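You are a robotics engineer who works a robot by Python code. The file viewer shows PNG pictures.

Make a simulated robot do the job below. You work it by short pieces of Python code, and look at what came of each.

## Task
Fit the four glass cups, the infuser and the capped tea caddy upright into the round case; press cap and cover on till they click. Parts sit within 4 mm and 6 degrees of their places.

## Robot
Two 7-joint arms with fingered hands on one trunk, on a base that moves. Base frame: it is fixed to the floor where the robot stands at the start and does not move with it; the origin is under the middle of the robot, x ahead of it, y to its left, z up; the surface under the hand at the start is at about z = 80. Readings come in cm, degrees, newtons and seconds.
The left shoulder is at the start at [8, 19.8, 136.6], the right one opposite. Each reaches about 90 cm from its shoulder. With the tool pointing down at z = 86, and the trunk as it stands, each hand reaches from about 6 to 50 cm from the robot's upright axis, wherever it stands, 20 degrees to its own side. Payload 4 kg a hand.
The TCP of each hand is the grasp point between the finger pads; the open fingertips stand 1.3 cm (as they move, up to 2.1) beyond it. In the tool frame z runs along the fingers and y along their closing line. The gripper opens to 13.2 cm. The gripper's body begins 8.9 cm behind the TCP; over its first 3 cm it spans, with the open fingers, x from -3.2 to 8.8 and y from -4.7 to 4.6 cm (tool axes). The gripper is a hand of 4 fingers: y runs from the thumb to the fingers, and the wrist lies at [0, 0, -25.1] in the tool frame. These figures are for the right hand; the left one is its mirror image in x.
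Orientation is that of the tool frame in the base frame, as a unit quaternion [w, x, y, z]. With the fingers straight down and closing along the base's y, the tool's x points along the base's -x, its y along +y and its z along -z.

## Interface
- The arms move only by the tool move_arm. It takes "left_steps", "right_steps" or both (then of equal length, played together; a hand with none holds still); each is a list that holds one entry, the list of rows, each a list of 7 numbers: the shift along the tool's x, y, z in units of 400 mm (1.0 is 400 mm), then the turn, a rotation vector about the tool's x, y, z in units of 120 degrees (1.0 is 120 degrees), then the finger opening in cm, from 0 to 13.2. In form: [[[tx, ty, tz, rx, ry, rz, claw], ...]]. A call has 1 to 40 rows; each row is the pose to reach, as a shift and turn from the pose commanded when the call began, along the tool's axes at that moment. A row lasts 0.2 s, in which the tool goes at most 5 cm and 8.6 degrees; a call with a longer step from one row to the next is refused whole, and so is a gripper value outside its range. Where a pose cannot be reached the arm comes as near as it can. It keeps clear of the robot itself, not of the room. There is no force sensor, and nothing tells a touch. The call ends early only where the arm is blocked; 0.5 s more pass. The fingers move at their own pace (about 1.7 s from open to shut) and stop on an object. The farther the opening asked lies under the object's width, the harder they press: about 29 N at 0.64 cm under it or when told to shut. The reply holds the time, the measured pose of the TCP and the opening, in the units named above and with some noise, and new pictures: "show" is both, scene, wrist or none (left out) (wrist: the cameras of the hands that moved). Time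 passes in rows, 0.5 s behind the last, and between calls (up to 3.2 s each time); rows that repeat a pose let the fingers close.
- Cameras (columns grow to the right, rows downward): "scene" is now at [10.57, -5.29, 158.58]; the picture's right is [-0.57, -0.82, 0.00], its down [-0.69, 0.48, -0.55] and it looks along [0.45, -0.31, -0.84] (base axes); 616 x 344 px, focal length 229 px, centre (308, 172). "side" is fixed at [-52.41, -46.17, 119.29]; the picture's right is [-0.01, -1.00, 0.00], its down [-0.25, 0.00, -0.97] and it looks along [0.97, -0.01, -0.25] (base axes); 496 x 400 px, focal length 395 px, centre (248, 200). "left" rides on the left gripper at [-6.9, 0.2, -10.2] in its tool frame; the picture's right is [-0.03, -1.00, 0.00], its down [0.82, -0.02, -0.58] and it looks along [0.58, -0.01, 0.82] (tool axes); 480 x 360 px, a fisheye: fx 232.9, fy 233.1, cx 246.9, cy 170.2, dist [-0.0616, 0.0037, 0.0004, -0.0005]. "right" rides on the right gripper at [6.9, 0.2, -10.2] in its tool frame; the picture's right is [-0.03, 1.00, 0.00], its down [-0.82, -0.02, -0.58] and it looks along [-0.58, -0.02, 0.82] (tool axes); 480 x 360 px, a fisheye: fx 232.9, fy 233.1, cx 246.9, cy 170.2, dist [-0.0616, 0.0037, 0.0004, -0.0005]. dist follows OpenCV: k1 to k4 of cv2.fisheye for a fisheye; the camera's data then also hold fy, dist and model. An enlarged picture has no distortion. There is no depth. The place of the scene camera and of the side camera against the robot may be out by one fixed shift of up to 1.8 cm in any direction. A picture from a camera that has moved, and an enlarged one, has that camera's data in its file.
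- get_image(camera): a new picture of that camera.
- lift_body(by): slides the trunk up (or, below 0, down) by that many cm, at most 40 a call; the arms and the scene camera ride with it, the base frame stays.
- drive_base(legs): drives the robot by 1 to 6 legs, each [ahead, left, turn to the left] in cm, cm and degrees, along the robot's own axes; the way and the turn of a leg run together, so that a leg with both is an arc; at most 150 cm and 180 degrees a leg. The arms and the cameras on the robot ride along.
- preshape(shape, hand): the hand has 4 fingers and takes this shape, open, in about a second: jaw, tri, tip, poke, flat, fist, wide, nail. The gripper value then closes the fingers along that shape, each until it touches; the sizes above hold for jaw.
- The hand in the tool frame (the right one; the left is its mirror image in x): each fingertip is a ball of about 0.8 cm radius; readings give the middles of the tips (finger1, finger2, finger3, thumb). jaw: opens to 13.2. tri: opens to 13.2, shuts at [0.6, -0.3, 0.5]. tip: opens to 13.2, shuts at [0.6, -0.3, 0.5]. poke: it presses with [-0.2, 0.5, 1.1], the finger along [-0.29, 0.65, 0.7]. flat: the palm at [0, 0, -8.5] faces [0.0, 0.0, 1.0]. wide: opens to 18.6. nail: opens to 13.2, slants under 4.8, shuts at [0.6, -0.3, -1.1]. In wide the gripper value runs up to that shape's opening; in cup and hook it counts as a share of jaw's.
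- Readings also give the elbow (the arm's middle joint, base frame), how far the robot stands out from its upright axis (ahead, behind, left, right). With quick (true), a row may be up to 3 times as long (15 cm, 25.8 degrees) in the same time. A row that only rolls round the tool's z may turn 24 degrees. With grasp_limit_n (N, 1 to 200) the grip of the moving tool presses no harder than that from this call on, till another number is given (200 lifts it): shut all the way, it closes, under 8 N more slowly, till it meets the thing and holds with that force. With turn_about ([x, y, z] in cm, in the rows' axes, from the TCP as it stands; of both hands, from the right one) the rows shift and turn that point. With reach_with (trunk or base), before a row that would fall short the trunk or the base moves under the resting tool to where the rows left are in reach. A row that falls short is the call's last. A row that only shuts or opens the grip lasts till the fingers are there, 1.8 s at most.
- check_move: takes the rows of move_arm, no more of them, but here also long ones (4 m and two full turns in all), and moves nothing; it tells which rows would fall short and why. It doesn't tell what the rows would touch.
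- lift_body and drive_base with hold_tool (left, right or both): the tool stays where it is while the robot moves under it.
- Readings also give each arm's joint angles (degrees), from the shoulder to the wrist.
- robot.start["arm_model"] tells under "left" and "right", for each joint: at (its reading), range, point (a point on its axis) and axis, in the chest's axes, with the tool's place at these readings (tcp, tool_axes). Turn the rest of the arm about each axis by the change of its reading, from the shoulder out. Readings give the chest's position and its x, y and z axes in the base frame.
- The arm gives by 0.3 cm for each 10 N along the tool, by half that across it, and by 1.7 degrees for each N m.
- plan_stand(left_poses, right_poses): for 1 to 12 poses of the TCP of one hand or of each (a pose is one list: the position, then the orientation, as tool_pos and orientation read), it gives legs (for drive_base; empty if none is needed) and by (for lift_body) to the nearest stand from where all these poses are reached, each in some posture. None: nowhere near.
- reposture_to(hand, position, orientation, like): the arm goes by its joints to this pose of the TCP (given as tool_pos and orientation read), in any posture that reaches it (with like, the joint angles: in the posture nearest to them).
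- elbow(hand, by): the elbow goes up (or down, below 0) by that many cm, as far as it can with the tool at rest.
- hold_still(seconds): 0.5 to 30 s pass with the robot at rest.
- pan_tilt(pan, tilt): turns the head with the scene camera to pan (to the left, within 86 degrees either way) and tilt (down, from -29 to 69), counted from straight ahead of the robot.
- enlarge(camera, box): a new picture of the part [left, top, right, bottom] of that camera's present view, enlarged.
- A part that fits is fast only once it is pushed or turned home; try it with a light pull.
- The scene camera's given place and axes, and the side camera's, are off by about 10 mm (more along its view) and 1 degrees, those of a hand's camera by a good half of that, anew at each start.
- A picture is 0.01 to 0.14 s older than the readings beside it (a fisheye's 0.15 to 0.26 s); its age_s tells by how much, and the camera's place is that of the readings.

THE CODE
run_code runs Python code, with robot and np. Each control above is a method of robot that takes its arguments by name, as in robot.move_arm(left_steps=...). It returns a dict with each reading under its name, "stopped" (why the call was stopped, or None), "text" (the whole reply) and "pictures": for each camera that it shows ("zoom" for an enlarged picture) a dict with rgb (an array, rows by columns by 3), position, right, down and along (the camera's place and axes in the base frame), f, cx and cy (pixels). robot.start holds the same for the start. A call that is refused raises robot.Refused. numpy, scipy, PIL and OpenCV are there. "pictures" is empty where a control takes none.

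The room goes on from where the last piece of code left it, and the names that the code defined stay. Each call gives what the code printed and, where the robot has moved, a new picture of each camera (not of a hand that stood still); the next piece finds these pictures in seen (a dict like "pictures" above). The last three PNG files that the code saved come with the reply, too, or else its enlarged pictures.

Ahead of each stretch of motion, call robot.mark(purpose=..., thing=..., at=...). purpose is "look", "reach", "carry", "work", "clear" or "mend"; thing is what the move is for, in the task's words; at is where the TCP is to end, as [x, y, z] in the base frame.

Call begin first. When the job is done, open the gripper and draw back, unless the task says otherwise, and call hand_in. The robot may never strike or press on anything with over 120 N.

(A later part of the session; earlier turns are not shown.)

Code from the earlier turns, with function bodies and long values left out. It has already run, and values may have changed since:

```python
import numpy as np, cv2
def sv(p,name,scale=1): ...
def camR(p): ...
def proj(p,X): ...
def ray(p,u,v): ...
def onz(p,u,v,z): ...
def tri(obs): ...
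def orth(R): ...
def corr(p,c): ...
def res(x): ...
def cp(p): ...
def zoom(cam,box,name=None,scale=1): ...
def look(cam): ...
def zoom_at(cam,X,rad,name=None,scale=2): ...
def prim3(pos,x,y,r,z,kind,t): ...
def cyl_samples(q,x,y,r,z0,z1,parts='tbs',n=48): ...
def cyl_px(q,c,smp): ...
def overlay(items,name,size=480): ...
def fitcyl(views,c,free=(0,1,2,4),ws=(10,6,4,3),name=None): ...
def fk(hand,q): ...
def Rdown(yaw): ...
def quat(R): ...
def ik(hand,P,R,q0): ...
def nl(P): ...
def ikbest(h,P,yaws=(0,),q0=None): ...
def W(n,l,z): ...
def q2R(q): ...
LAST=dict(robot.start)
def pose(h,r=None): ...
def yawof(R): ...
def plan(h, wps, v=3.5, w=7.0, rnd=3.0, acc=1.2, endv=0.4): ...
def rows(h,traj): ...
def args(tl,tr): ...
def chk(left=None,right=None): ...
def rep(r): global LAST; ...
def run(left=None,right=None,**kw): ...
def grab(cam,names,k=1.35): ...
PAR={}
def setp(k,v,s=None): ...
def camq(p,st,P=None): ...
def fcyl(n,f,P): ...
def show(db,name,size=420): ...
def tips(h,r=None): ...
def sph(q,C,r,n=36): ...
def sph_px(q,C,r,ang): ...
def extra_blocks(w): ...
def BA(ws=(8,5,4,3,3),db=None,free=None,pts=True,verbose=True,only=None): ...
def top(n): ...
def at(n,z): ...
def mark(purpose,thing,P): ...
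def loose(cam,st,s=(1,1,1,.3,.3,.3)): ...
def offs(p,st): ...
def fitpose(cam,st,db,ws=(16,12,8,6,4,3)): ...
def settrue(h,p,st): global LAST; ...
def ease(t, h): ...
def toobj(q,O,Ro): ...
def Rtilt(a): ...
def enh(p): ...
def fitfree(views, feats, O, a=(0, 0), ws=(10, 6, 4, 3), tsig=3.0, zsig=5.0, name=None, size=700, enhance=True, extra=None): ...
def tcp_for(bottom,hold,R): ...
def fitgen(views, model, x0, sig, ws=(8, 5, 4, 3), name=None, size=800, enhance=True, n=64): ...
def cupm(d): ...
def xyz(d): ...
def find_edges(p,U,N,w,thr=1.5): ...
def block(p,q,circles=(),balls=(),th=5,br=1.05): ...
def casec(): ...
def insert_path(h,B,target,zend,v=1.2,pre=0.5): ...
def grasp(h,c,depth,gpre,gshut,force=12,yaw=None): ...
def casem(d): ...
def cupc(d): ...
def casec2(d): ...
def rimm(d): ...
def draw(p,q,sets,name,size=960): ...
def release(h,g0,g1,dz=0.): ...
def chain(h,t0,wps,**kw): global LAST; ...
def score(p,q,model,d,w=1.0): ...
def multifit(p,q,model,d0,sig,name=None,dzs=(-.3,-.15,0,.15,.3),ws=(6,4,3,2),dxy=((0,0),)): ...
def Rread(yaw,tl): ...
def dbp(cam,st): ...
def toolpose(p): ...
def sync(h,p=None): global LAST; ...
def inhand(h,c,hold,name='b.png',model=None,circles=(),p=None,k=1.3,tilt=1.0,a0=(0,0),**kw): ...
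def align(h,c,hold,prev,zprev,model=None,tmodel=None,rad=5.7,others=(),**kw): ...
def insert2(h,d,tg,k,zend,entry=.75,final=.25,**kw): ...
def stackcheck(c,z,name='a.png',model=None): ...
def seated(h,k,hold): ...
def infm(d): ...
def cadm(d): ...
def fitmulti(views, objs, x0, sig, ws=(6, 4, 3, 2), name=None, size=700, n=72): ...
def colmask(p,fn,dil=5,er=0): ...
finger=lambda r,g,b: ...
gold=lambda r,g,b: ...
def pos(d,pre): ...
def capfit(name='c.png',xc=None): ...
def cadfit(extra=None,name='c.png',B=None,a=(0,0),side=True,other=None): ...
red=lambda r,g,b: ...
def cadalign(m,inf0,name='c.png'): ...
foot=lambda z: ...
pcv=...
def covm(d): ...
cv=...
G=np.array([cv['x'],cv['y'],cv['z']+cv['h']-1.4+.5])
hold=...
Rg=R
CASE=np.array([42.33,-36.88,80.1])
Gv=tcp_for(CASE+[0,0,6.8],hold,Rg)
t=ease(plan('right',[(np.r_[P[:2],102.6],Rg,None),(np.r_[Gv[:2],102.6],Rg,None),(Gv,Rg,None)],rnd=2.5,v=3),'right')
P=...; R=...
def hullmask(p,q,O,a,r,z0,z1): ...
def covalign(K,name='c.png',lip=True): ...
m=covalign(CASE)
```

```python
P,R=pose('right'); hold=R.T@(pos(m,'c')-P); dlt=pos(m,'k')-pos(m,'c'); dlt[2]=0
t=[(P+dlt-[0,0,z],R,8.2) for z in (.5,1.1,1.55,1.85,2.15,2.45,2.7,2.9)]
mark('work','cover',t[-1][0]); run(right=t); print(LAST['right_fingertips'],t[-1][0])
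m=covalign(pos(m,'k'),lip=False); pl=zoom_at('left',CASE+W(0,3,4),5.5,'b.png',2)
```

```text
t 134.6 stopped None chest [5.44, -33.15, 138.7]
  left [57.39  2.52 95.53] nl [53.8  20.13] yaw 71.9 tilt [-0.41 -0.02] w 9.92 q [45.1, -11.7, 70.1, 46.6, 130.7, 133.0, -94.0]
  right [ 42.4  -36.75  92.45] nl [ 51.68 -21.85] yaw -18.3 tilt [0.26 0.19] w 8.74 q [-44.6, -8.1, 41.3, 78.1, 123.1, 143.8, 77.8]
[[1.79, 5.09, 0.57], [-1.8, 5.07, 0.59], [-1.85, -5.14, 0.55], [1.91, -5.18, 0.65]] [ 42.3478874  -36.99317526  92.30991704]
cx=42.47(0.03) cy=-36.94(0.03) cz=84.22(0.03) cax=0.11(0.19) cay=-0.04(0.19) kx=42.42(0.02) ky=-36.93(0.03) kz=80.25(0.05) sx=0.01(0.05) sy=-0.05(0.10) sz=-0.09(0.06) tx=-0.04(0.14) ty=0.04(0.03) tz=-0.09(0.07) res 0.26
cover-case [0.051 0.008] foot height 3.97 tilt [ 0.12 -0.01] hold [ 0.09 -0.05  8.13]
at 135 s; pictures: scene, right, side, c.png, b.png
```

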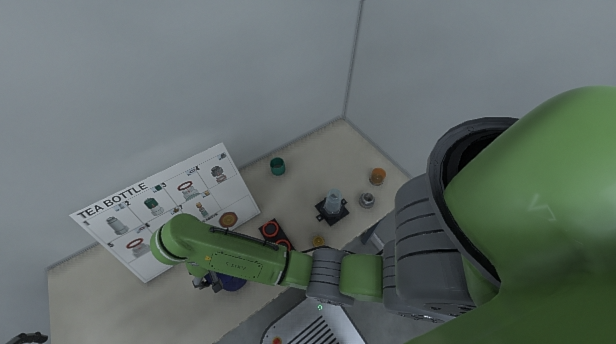

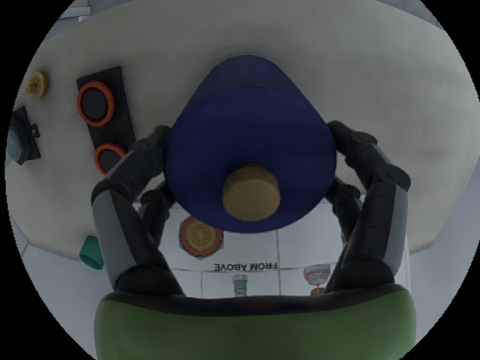

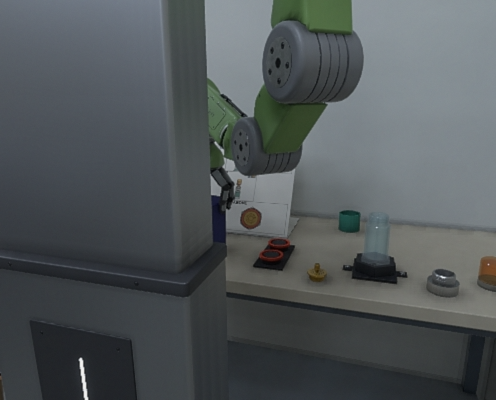

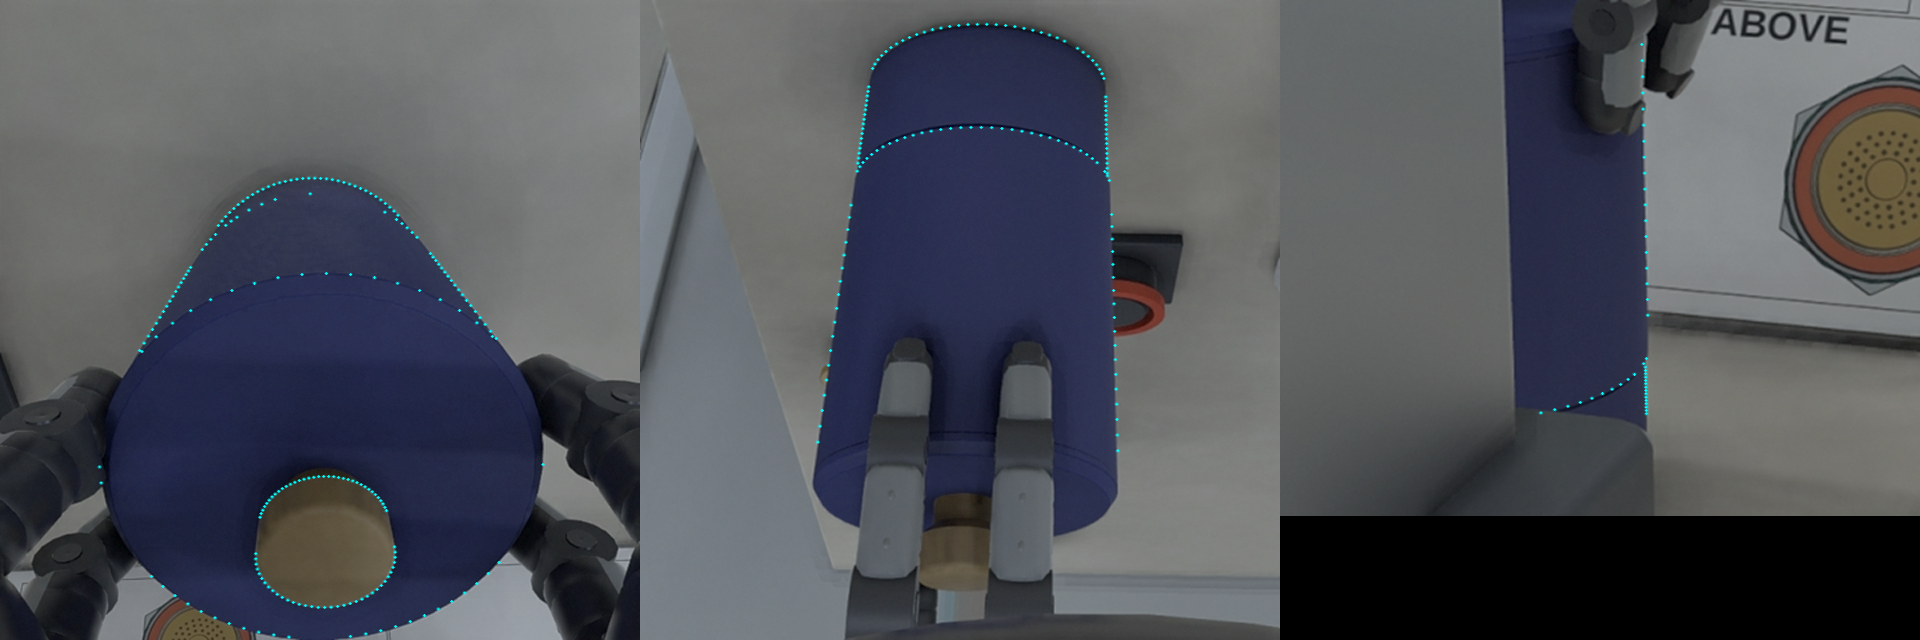

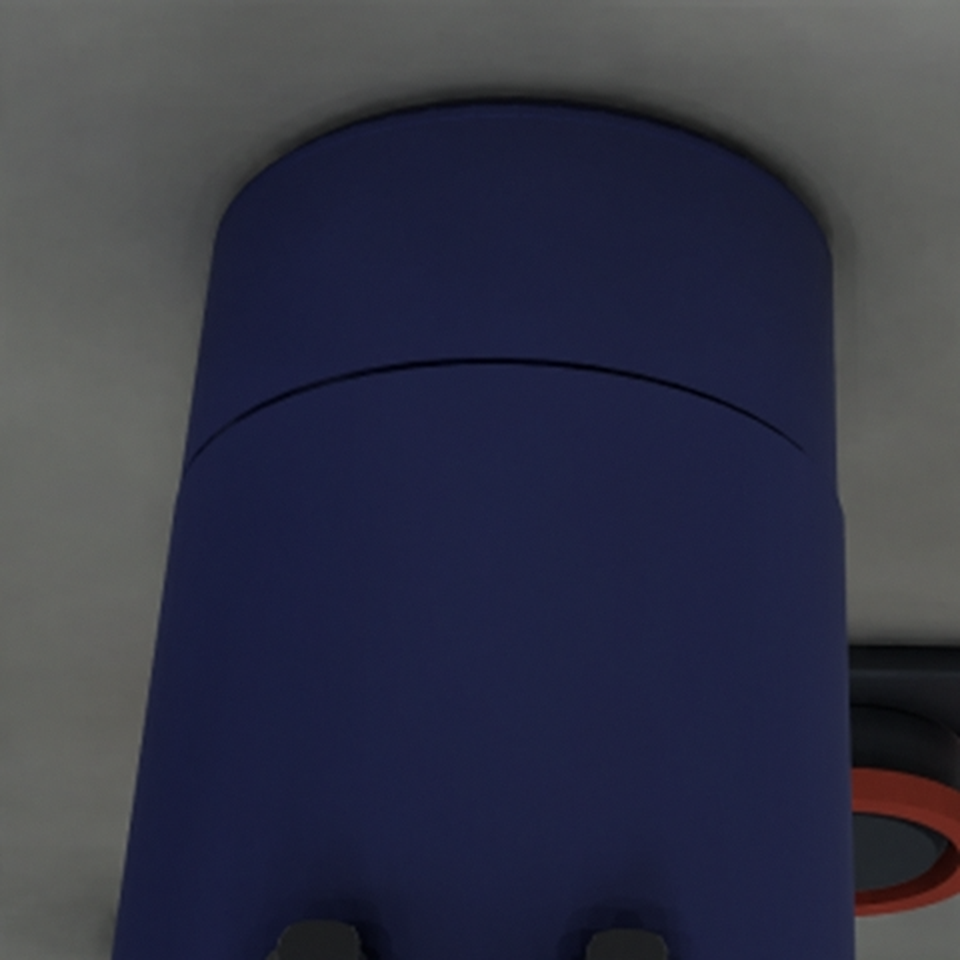

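```python
P,R=pose('right'); Ppre=P.copy(); zpre=LAST['right_joint angles']
t=[(P-[0,0,z],R,8.0) for z in (.1,.3,.5,.7,.9,1.05)]
mark('work','cover',P-[0,0,.2]); run(right=t,grasp_limit_n=30); print(LAST['right_fingertips'])
m=covalign(pos(m,'k'),lip=False); pl=zoom_at('left',CASE+W(0,3,4),5.5,'b.png',2); print(pose('right')[0]-Ppre)
```

```text
t 136.2 stopped None chest [5.23, -33.17, 138.56]
  left [57.37  2.57 95.64] nl [53.77 20.17] yaw 71.9 tilt [-0.41 -0.02] w 9.92 q [45.1, -11.6, 69.9, 46.5, 130.8, 132.9, -93.9]
  right [ 42.45 -36.91  92.04] nl [ 51.78 -21.99] yaw -18.2 tilt [0.62 0.25] w 8.47 q [-44.7, -7.5, 40.2, 78.2, 123.8, 142.8, 78.5]
[[1.79, 5.09, 0.57], [-1.87, 4.97, 0.6], [-1.77, -5.24, 0.63], [1.89, -5.21, 0.51]]
cx=42.44(0.03) cy=-36.74(0.03) cz=84.12(0.03) cax=-0.02(0.20) cay=0.07(0.19) kx=42.42(0.02) ky=-36.76(0.03) kz=80.24(0.08) sx=0.06(0.05) sy=-0.07(0.10) sz=-0.04(0.09) tx=0.01(0.14) ty=-0.11(0.03) tz=-0.00(0.10) res 0.27
cover-case [0.01  0.022] foot height 3.88 tilt [-0.04  0.05] hold [ 0.15 -0.11  8.01]
[-0.01181441  0.2361939  -0.22068127]
at 136 s; pictures: scene, side, c.png, b.png
```

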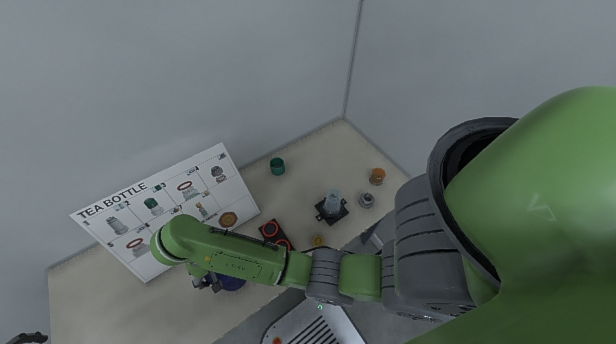

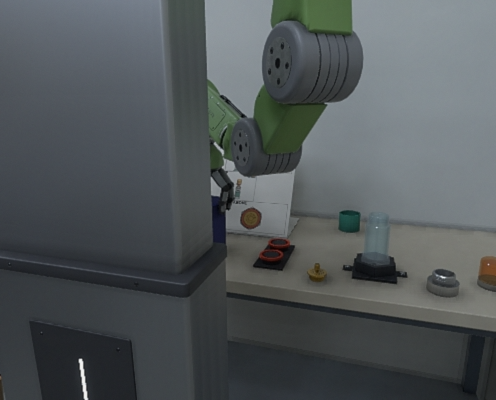

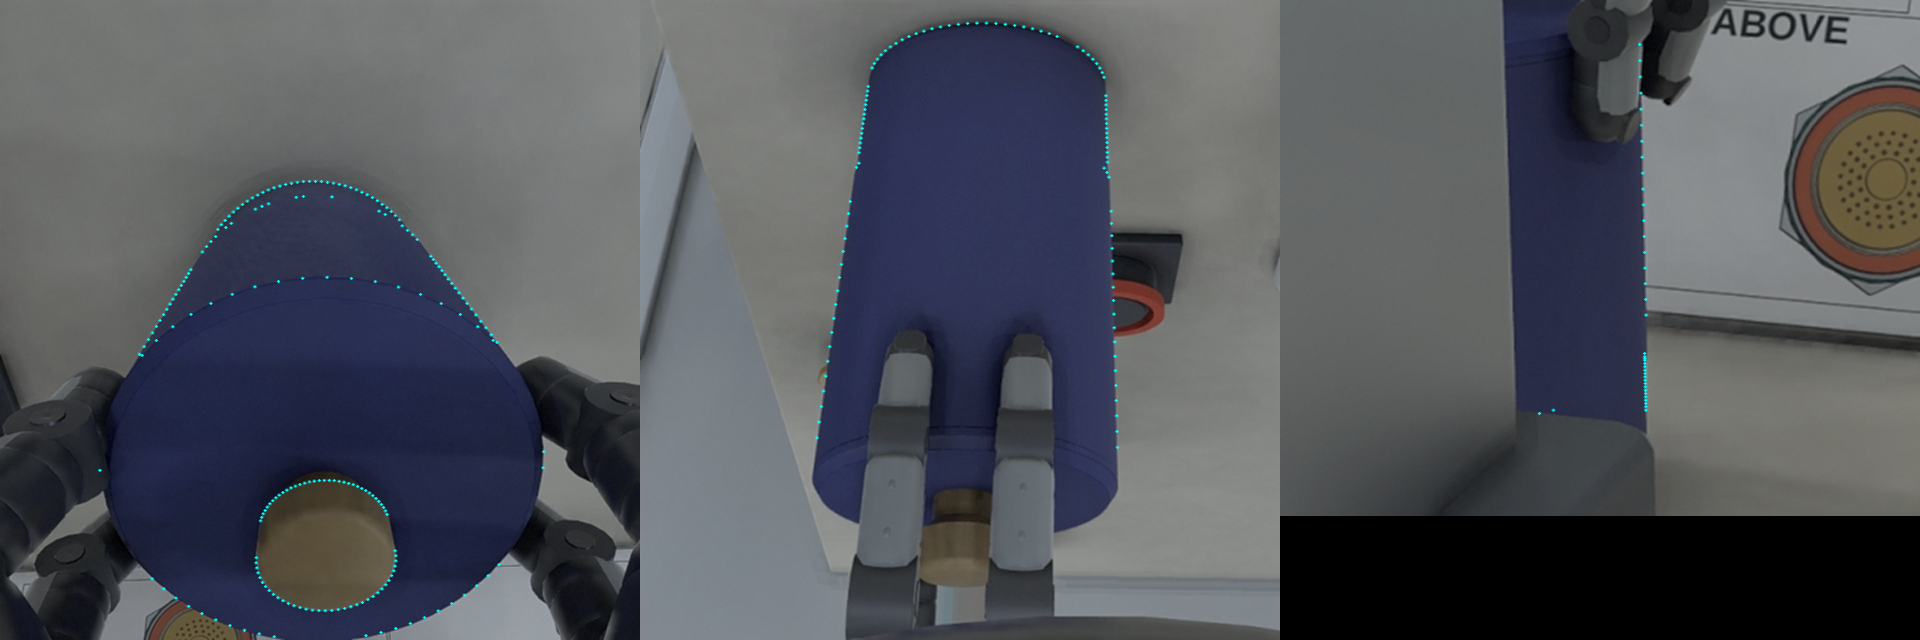

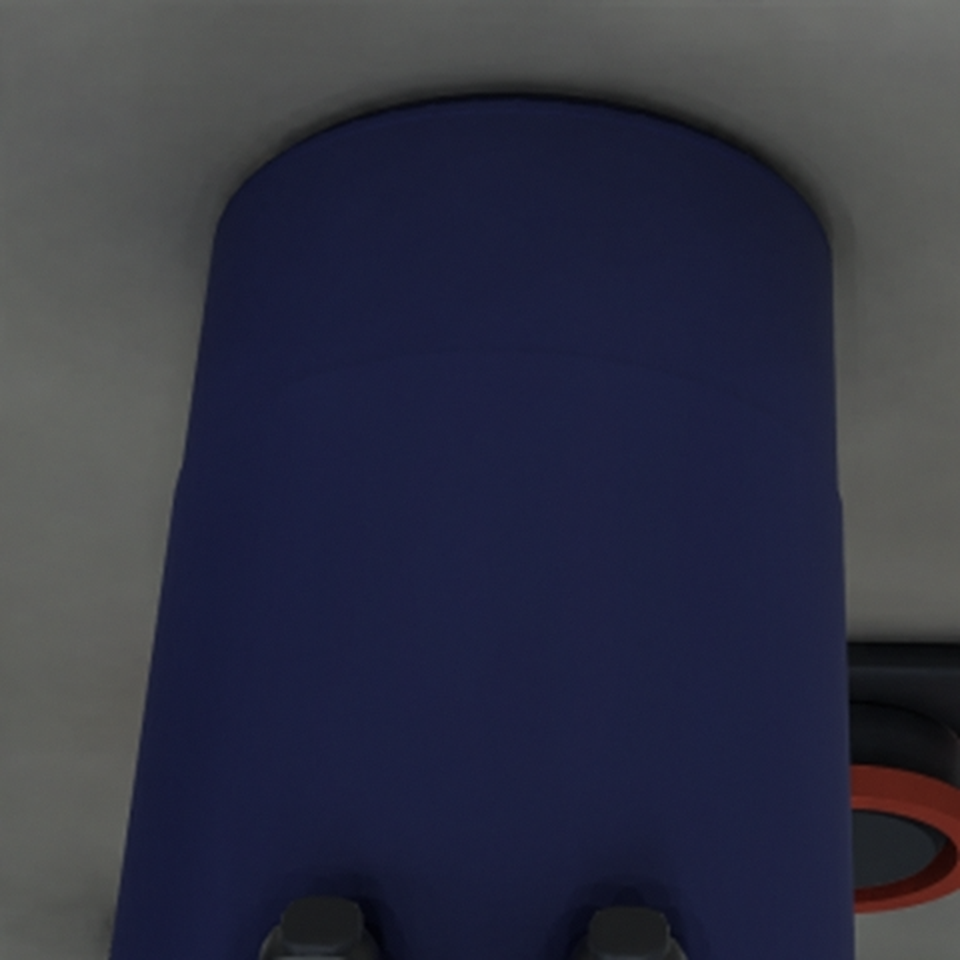

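```python
P,R=pose('right')
t=[(P+[0,0,z],R,8.0) for z in (.4,.8,1.1,1.3,1.35)]
mark('work','cover',P+[0,0,.4]); run(right=t)
pl2=zoom_at('left',CASE+W(0,3,4),5.5,'b.png',2); m4=covalign(pos(m,'k'),lip=False,name=None); print(pose('right')[0]-Ppre)
ps_=zoom_at('side',CASE+W(0,-4,6),6,'a.png',2)
```

```text
t 137.4 stopped None chest [5.59, -33.27, 138.72]
  left [57.56  2.5  95.56] nl [53.97 20.16] yaw 71.9 tilt [-0.48  0.08] w 9.92 q [45.1, -11.8, 70.2, 46.6, 130.6, 133.1, -94.1]
  right [ 42.28 -36.9   92.25] nl [ 51.61 -22.03] yaw -18.3 tilt [0.13 0.09] w 8.52 q [-44.6, -8.4, 41.3, 78.4, 122.9, 144.1, 77.5]
cx=42.27(0.03) cy=-36.99(0.03) cz=84.18(0.03) cax=0.09(0.18) cay=0.00(0.19) kx=42.26(0.02) ky=-36.99(0.03) kz=80.23(0.08) sx=0.06(0.05) sy=-0.08(0.10) sz=-0.03(0.09) tx=-0.00(0.14) ty=-0.02(0.03) tz=-0.01(0.09) res 0.25
cover-case [0.009 0.003] foot height 3.95 tilt [0.08 0.03] hold [ 0.11 -0.08  8.12]
[-0.17853236 -0.02465759 -0.04381679]
at 138 s; pictures: scene, side, b.png, a.png
```

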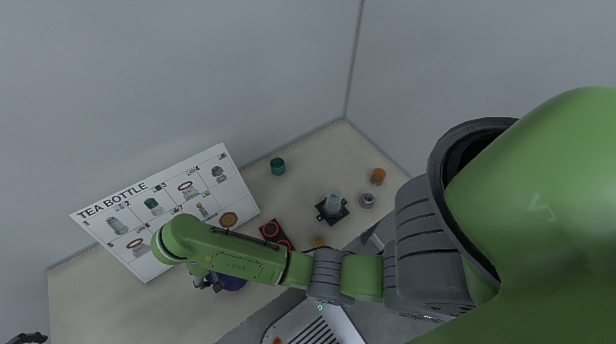

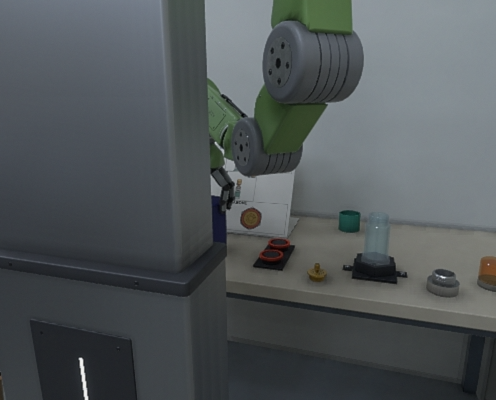

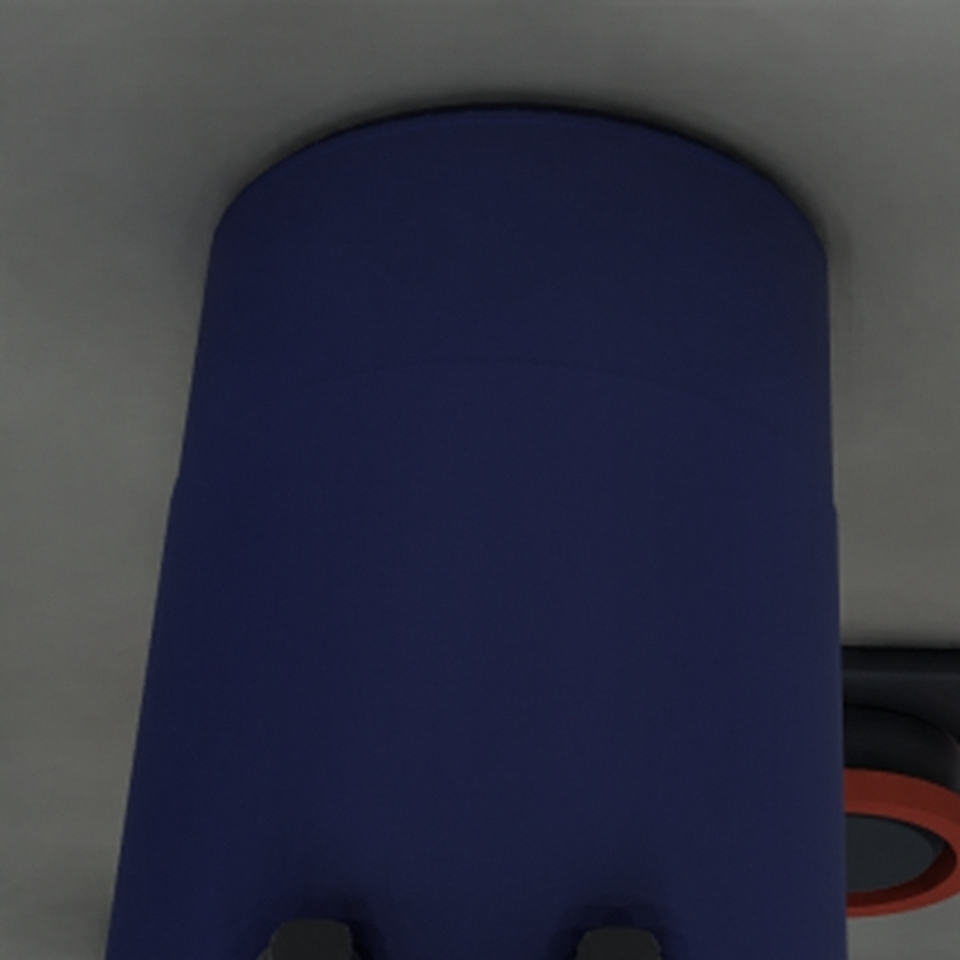

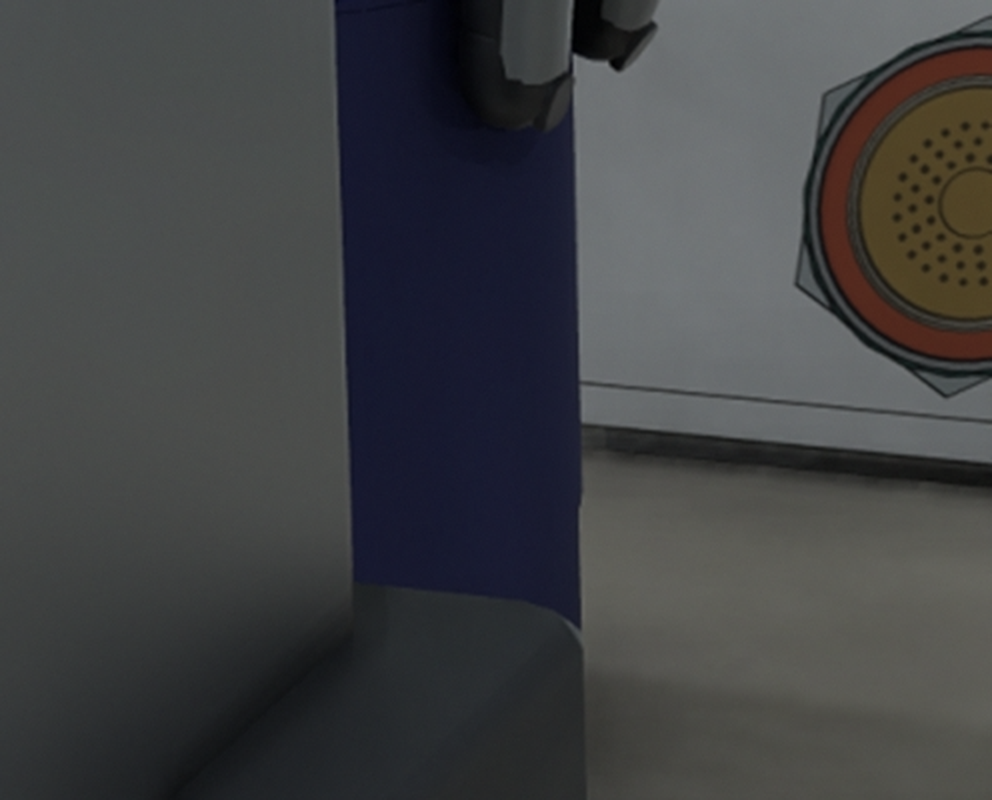

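```python
P,R=pose('right'); G=W(53,-42,102)
t=chain('right',[(P-[0,0,.25],R,8.0),(P-[0,0,.45],R,8.0),(P-[0,0,.45],R,9.3),(P-[0,0,.45],R,11.5)],[(P+[0,0,8.5],-18,12.5),(G,-18,13.2)],rnd=2.0,v=3.5)
for p,_,g in t: print((nl(p)-nl(CASE)).round(1),(p[2]).round(1),end='; ')
if chk(right=t):
    mark('clear','cover',G); run(right=t)
    pl3=zoom_at('left',CASE+[0,0,6.5],9,'a.png',2); psc=zoom_at('scene',CASE+[0,0,7],10,'b.png',2); pr=zoom_at('right',CASE+[0,0,6],9,'c.png',2)
```

```text
[ 0.1 -0.1] 92.1; [ 0.1 -0.1] 91.9; [ 0.1 -0.1] 91.9; [ 0.1 -0.1] 91.9; [ 0.1 -0.1] 93.1; [ 0.1 -0.1] 95.4; [ 0.1 -0.1] 98.9; [ 0.2 -1.7] 100.9; [ 0.4 -5.2] 101.1; [ 0.6 -8.6] 101.3; [  0.8 -11.6] 101.5; [  1.  -14.2] 101.7; [  1.1 -16.4] 101.8; [  1.2 -18.1] 101.9; [  1.3 -19.3] 102.0; [  1.3 -20. ] 102.0; 0 16 rows: every row is in reach
t 142.0 stopped None chest [5.47, -33.23, 138.71]
  left [57.53  2.47 95.56] nl [53.95 20.13] yaw 71.9 tilt [-0.41 -0.02] w 9.92 q [45.1, -11.6, 70.0, 46.5, 130.7, 133.0, -94.0]
  right [ 37.46 -56.11 102.23] nl [ 52.97 -41.79] yaw -17.7 tilt [0.15 0.21] w 12.97 q [-15.1, -44.8, 86.1, 76.3, 108.0, 161.6, 32.6]
at 142 s; pictures: scene, right, side, a.png, b.png, c.png
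```

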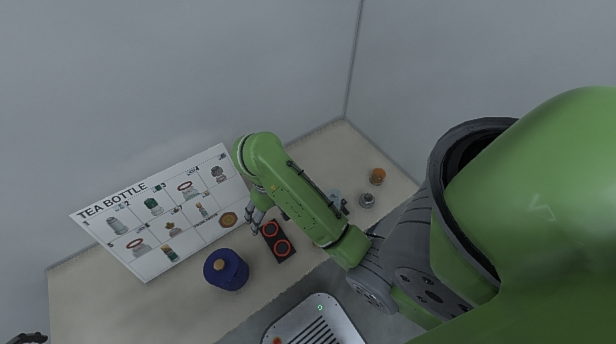

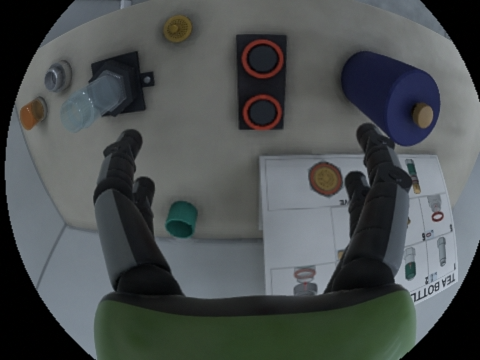

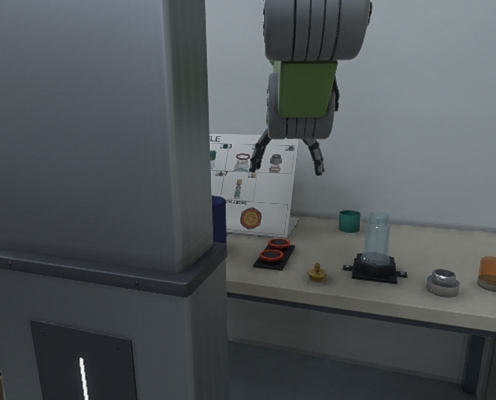

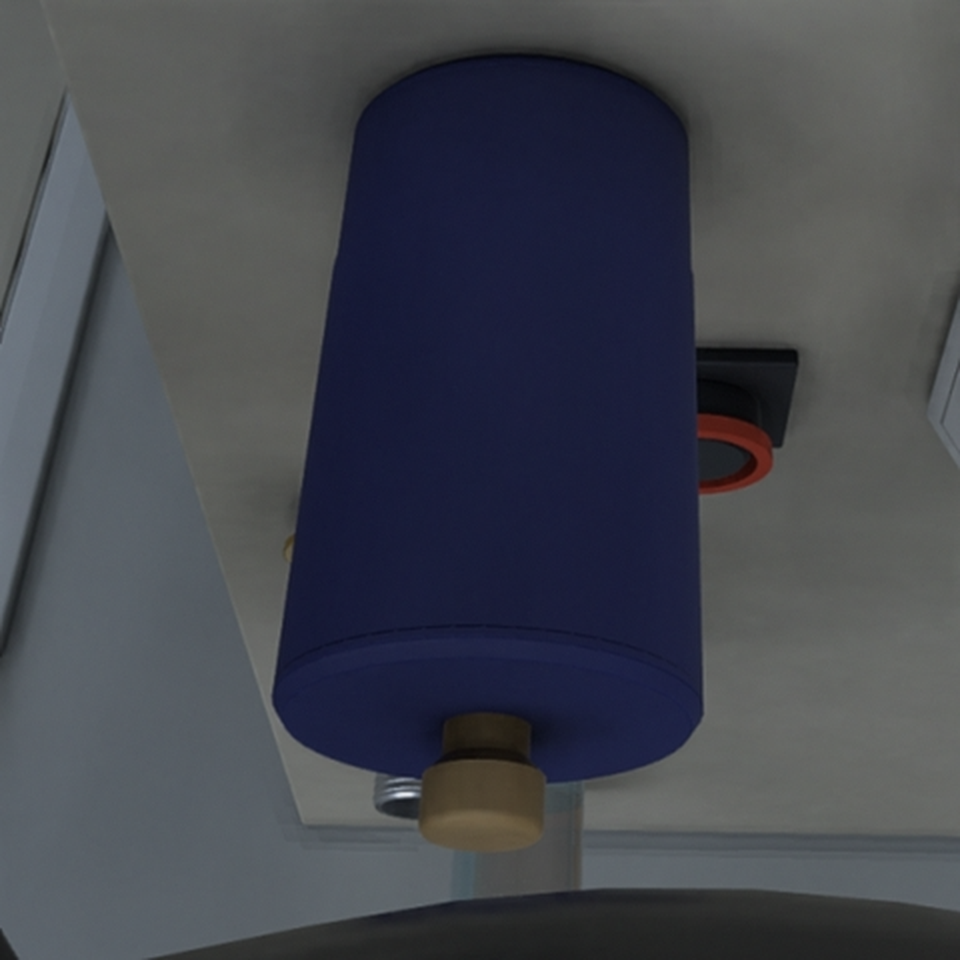

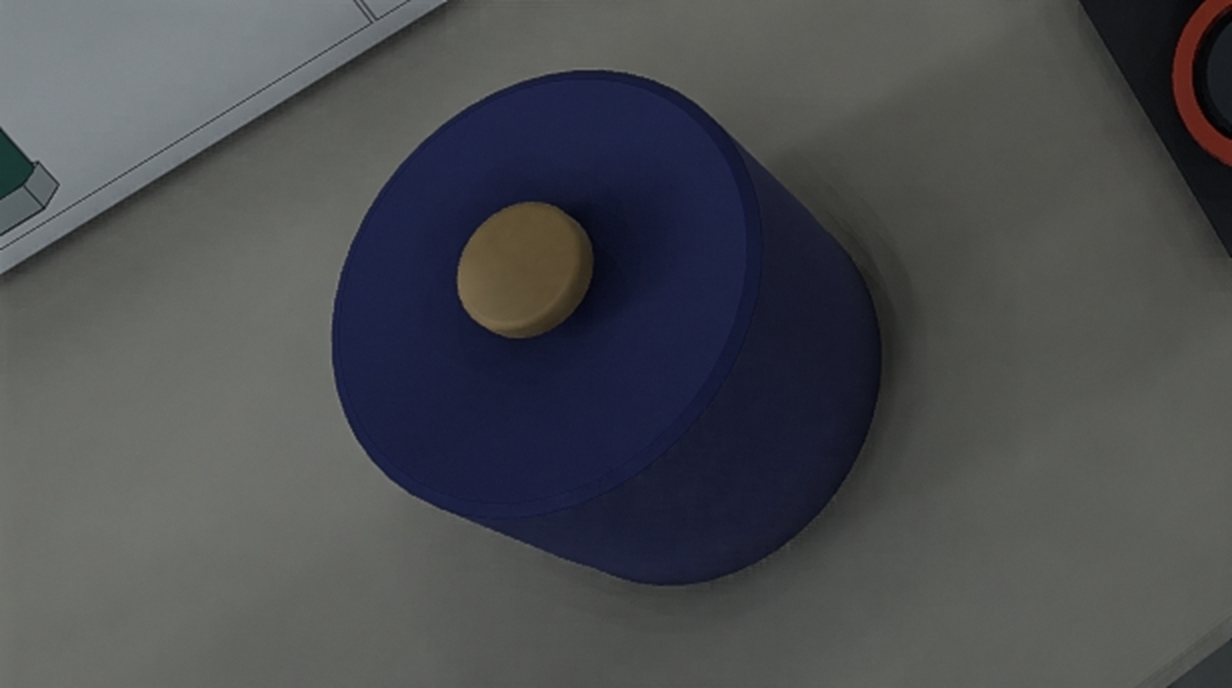

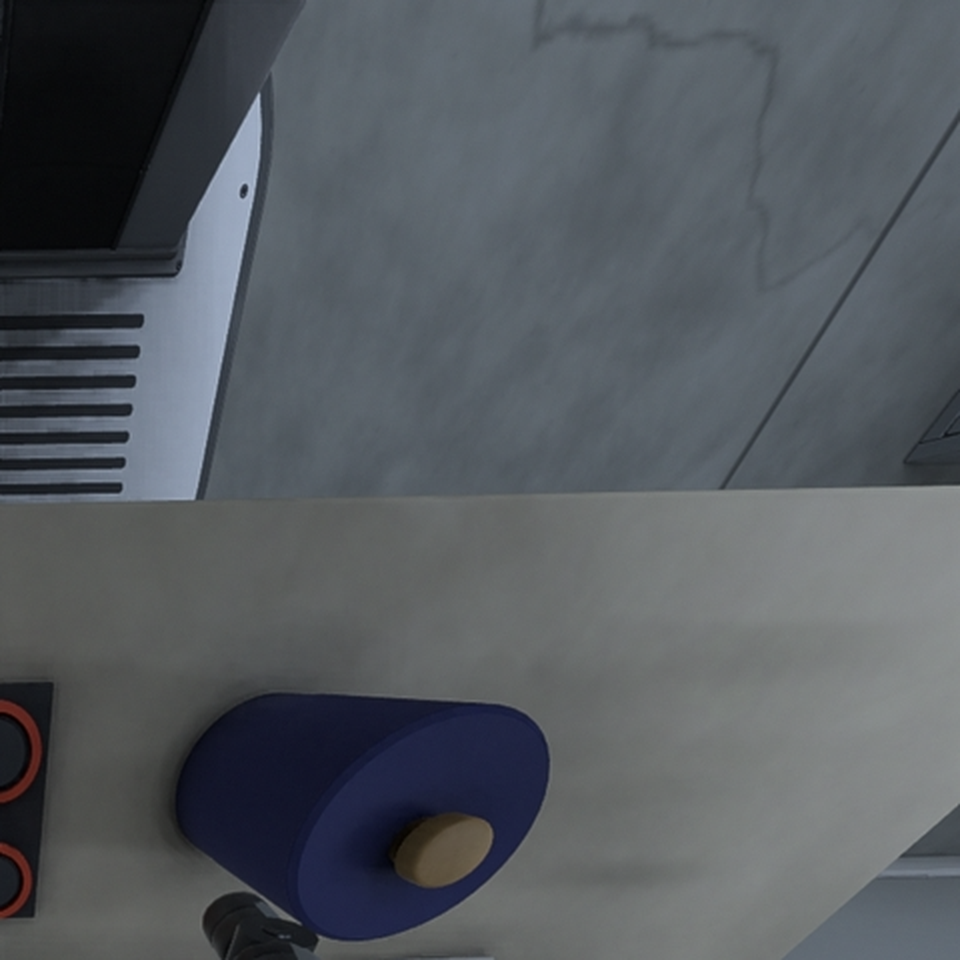

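Request:
hand_in()

```text
Handed in.
```

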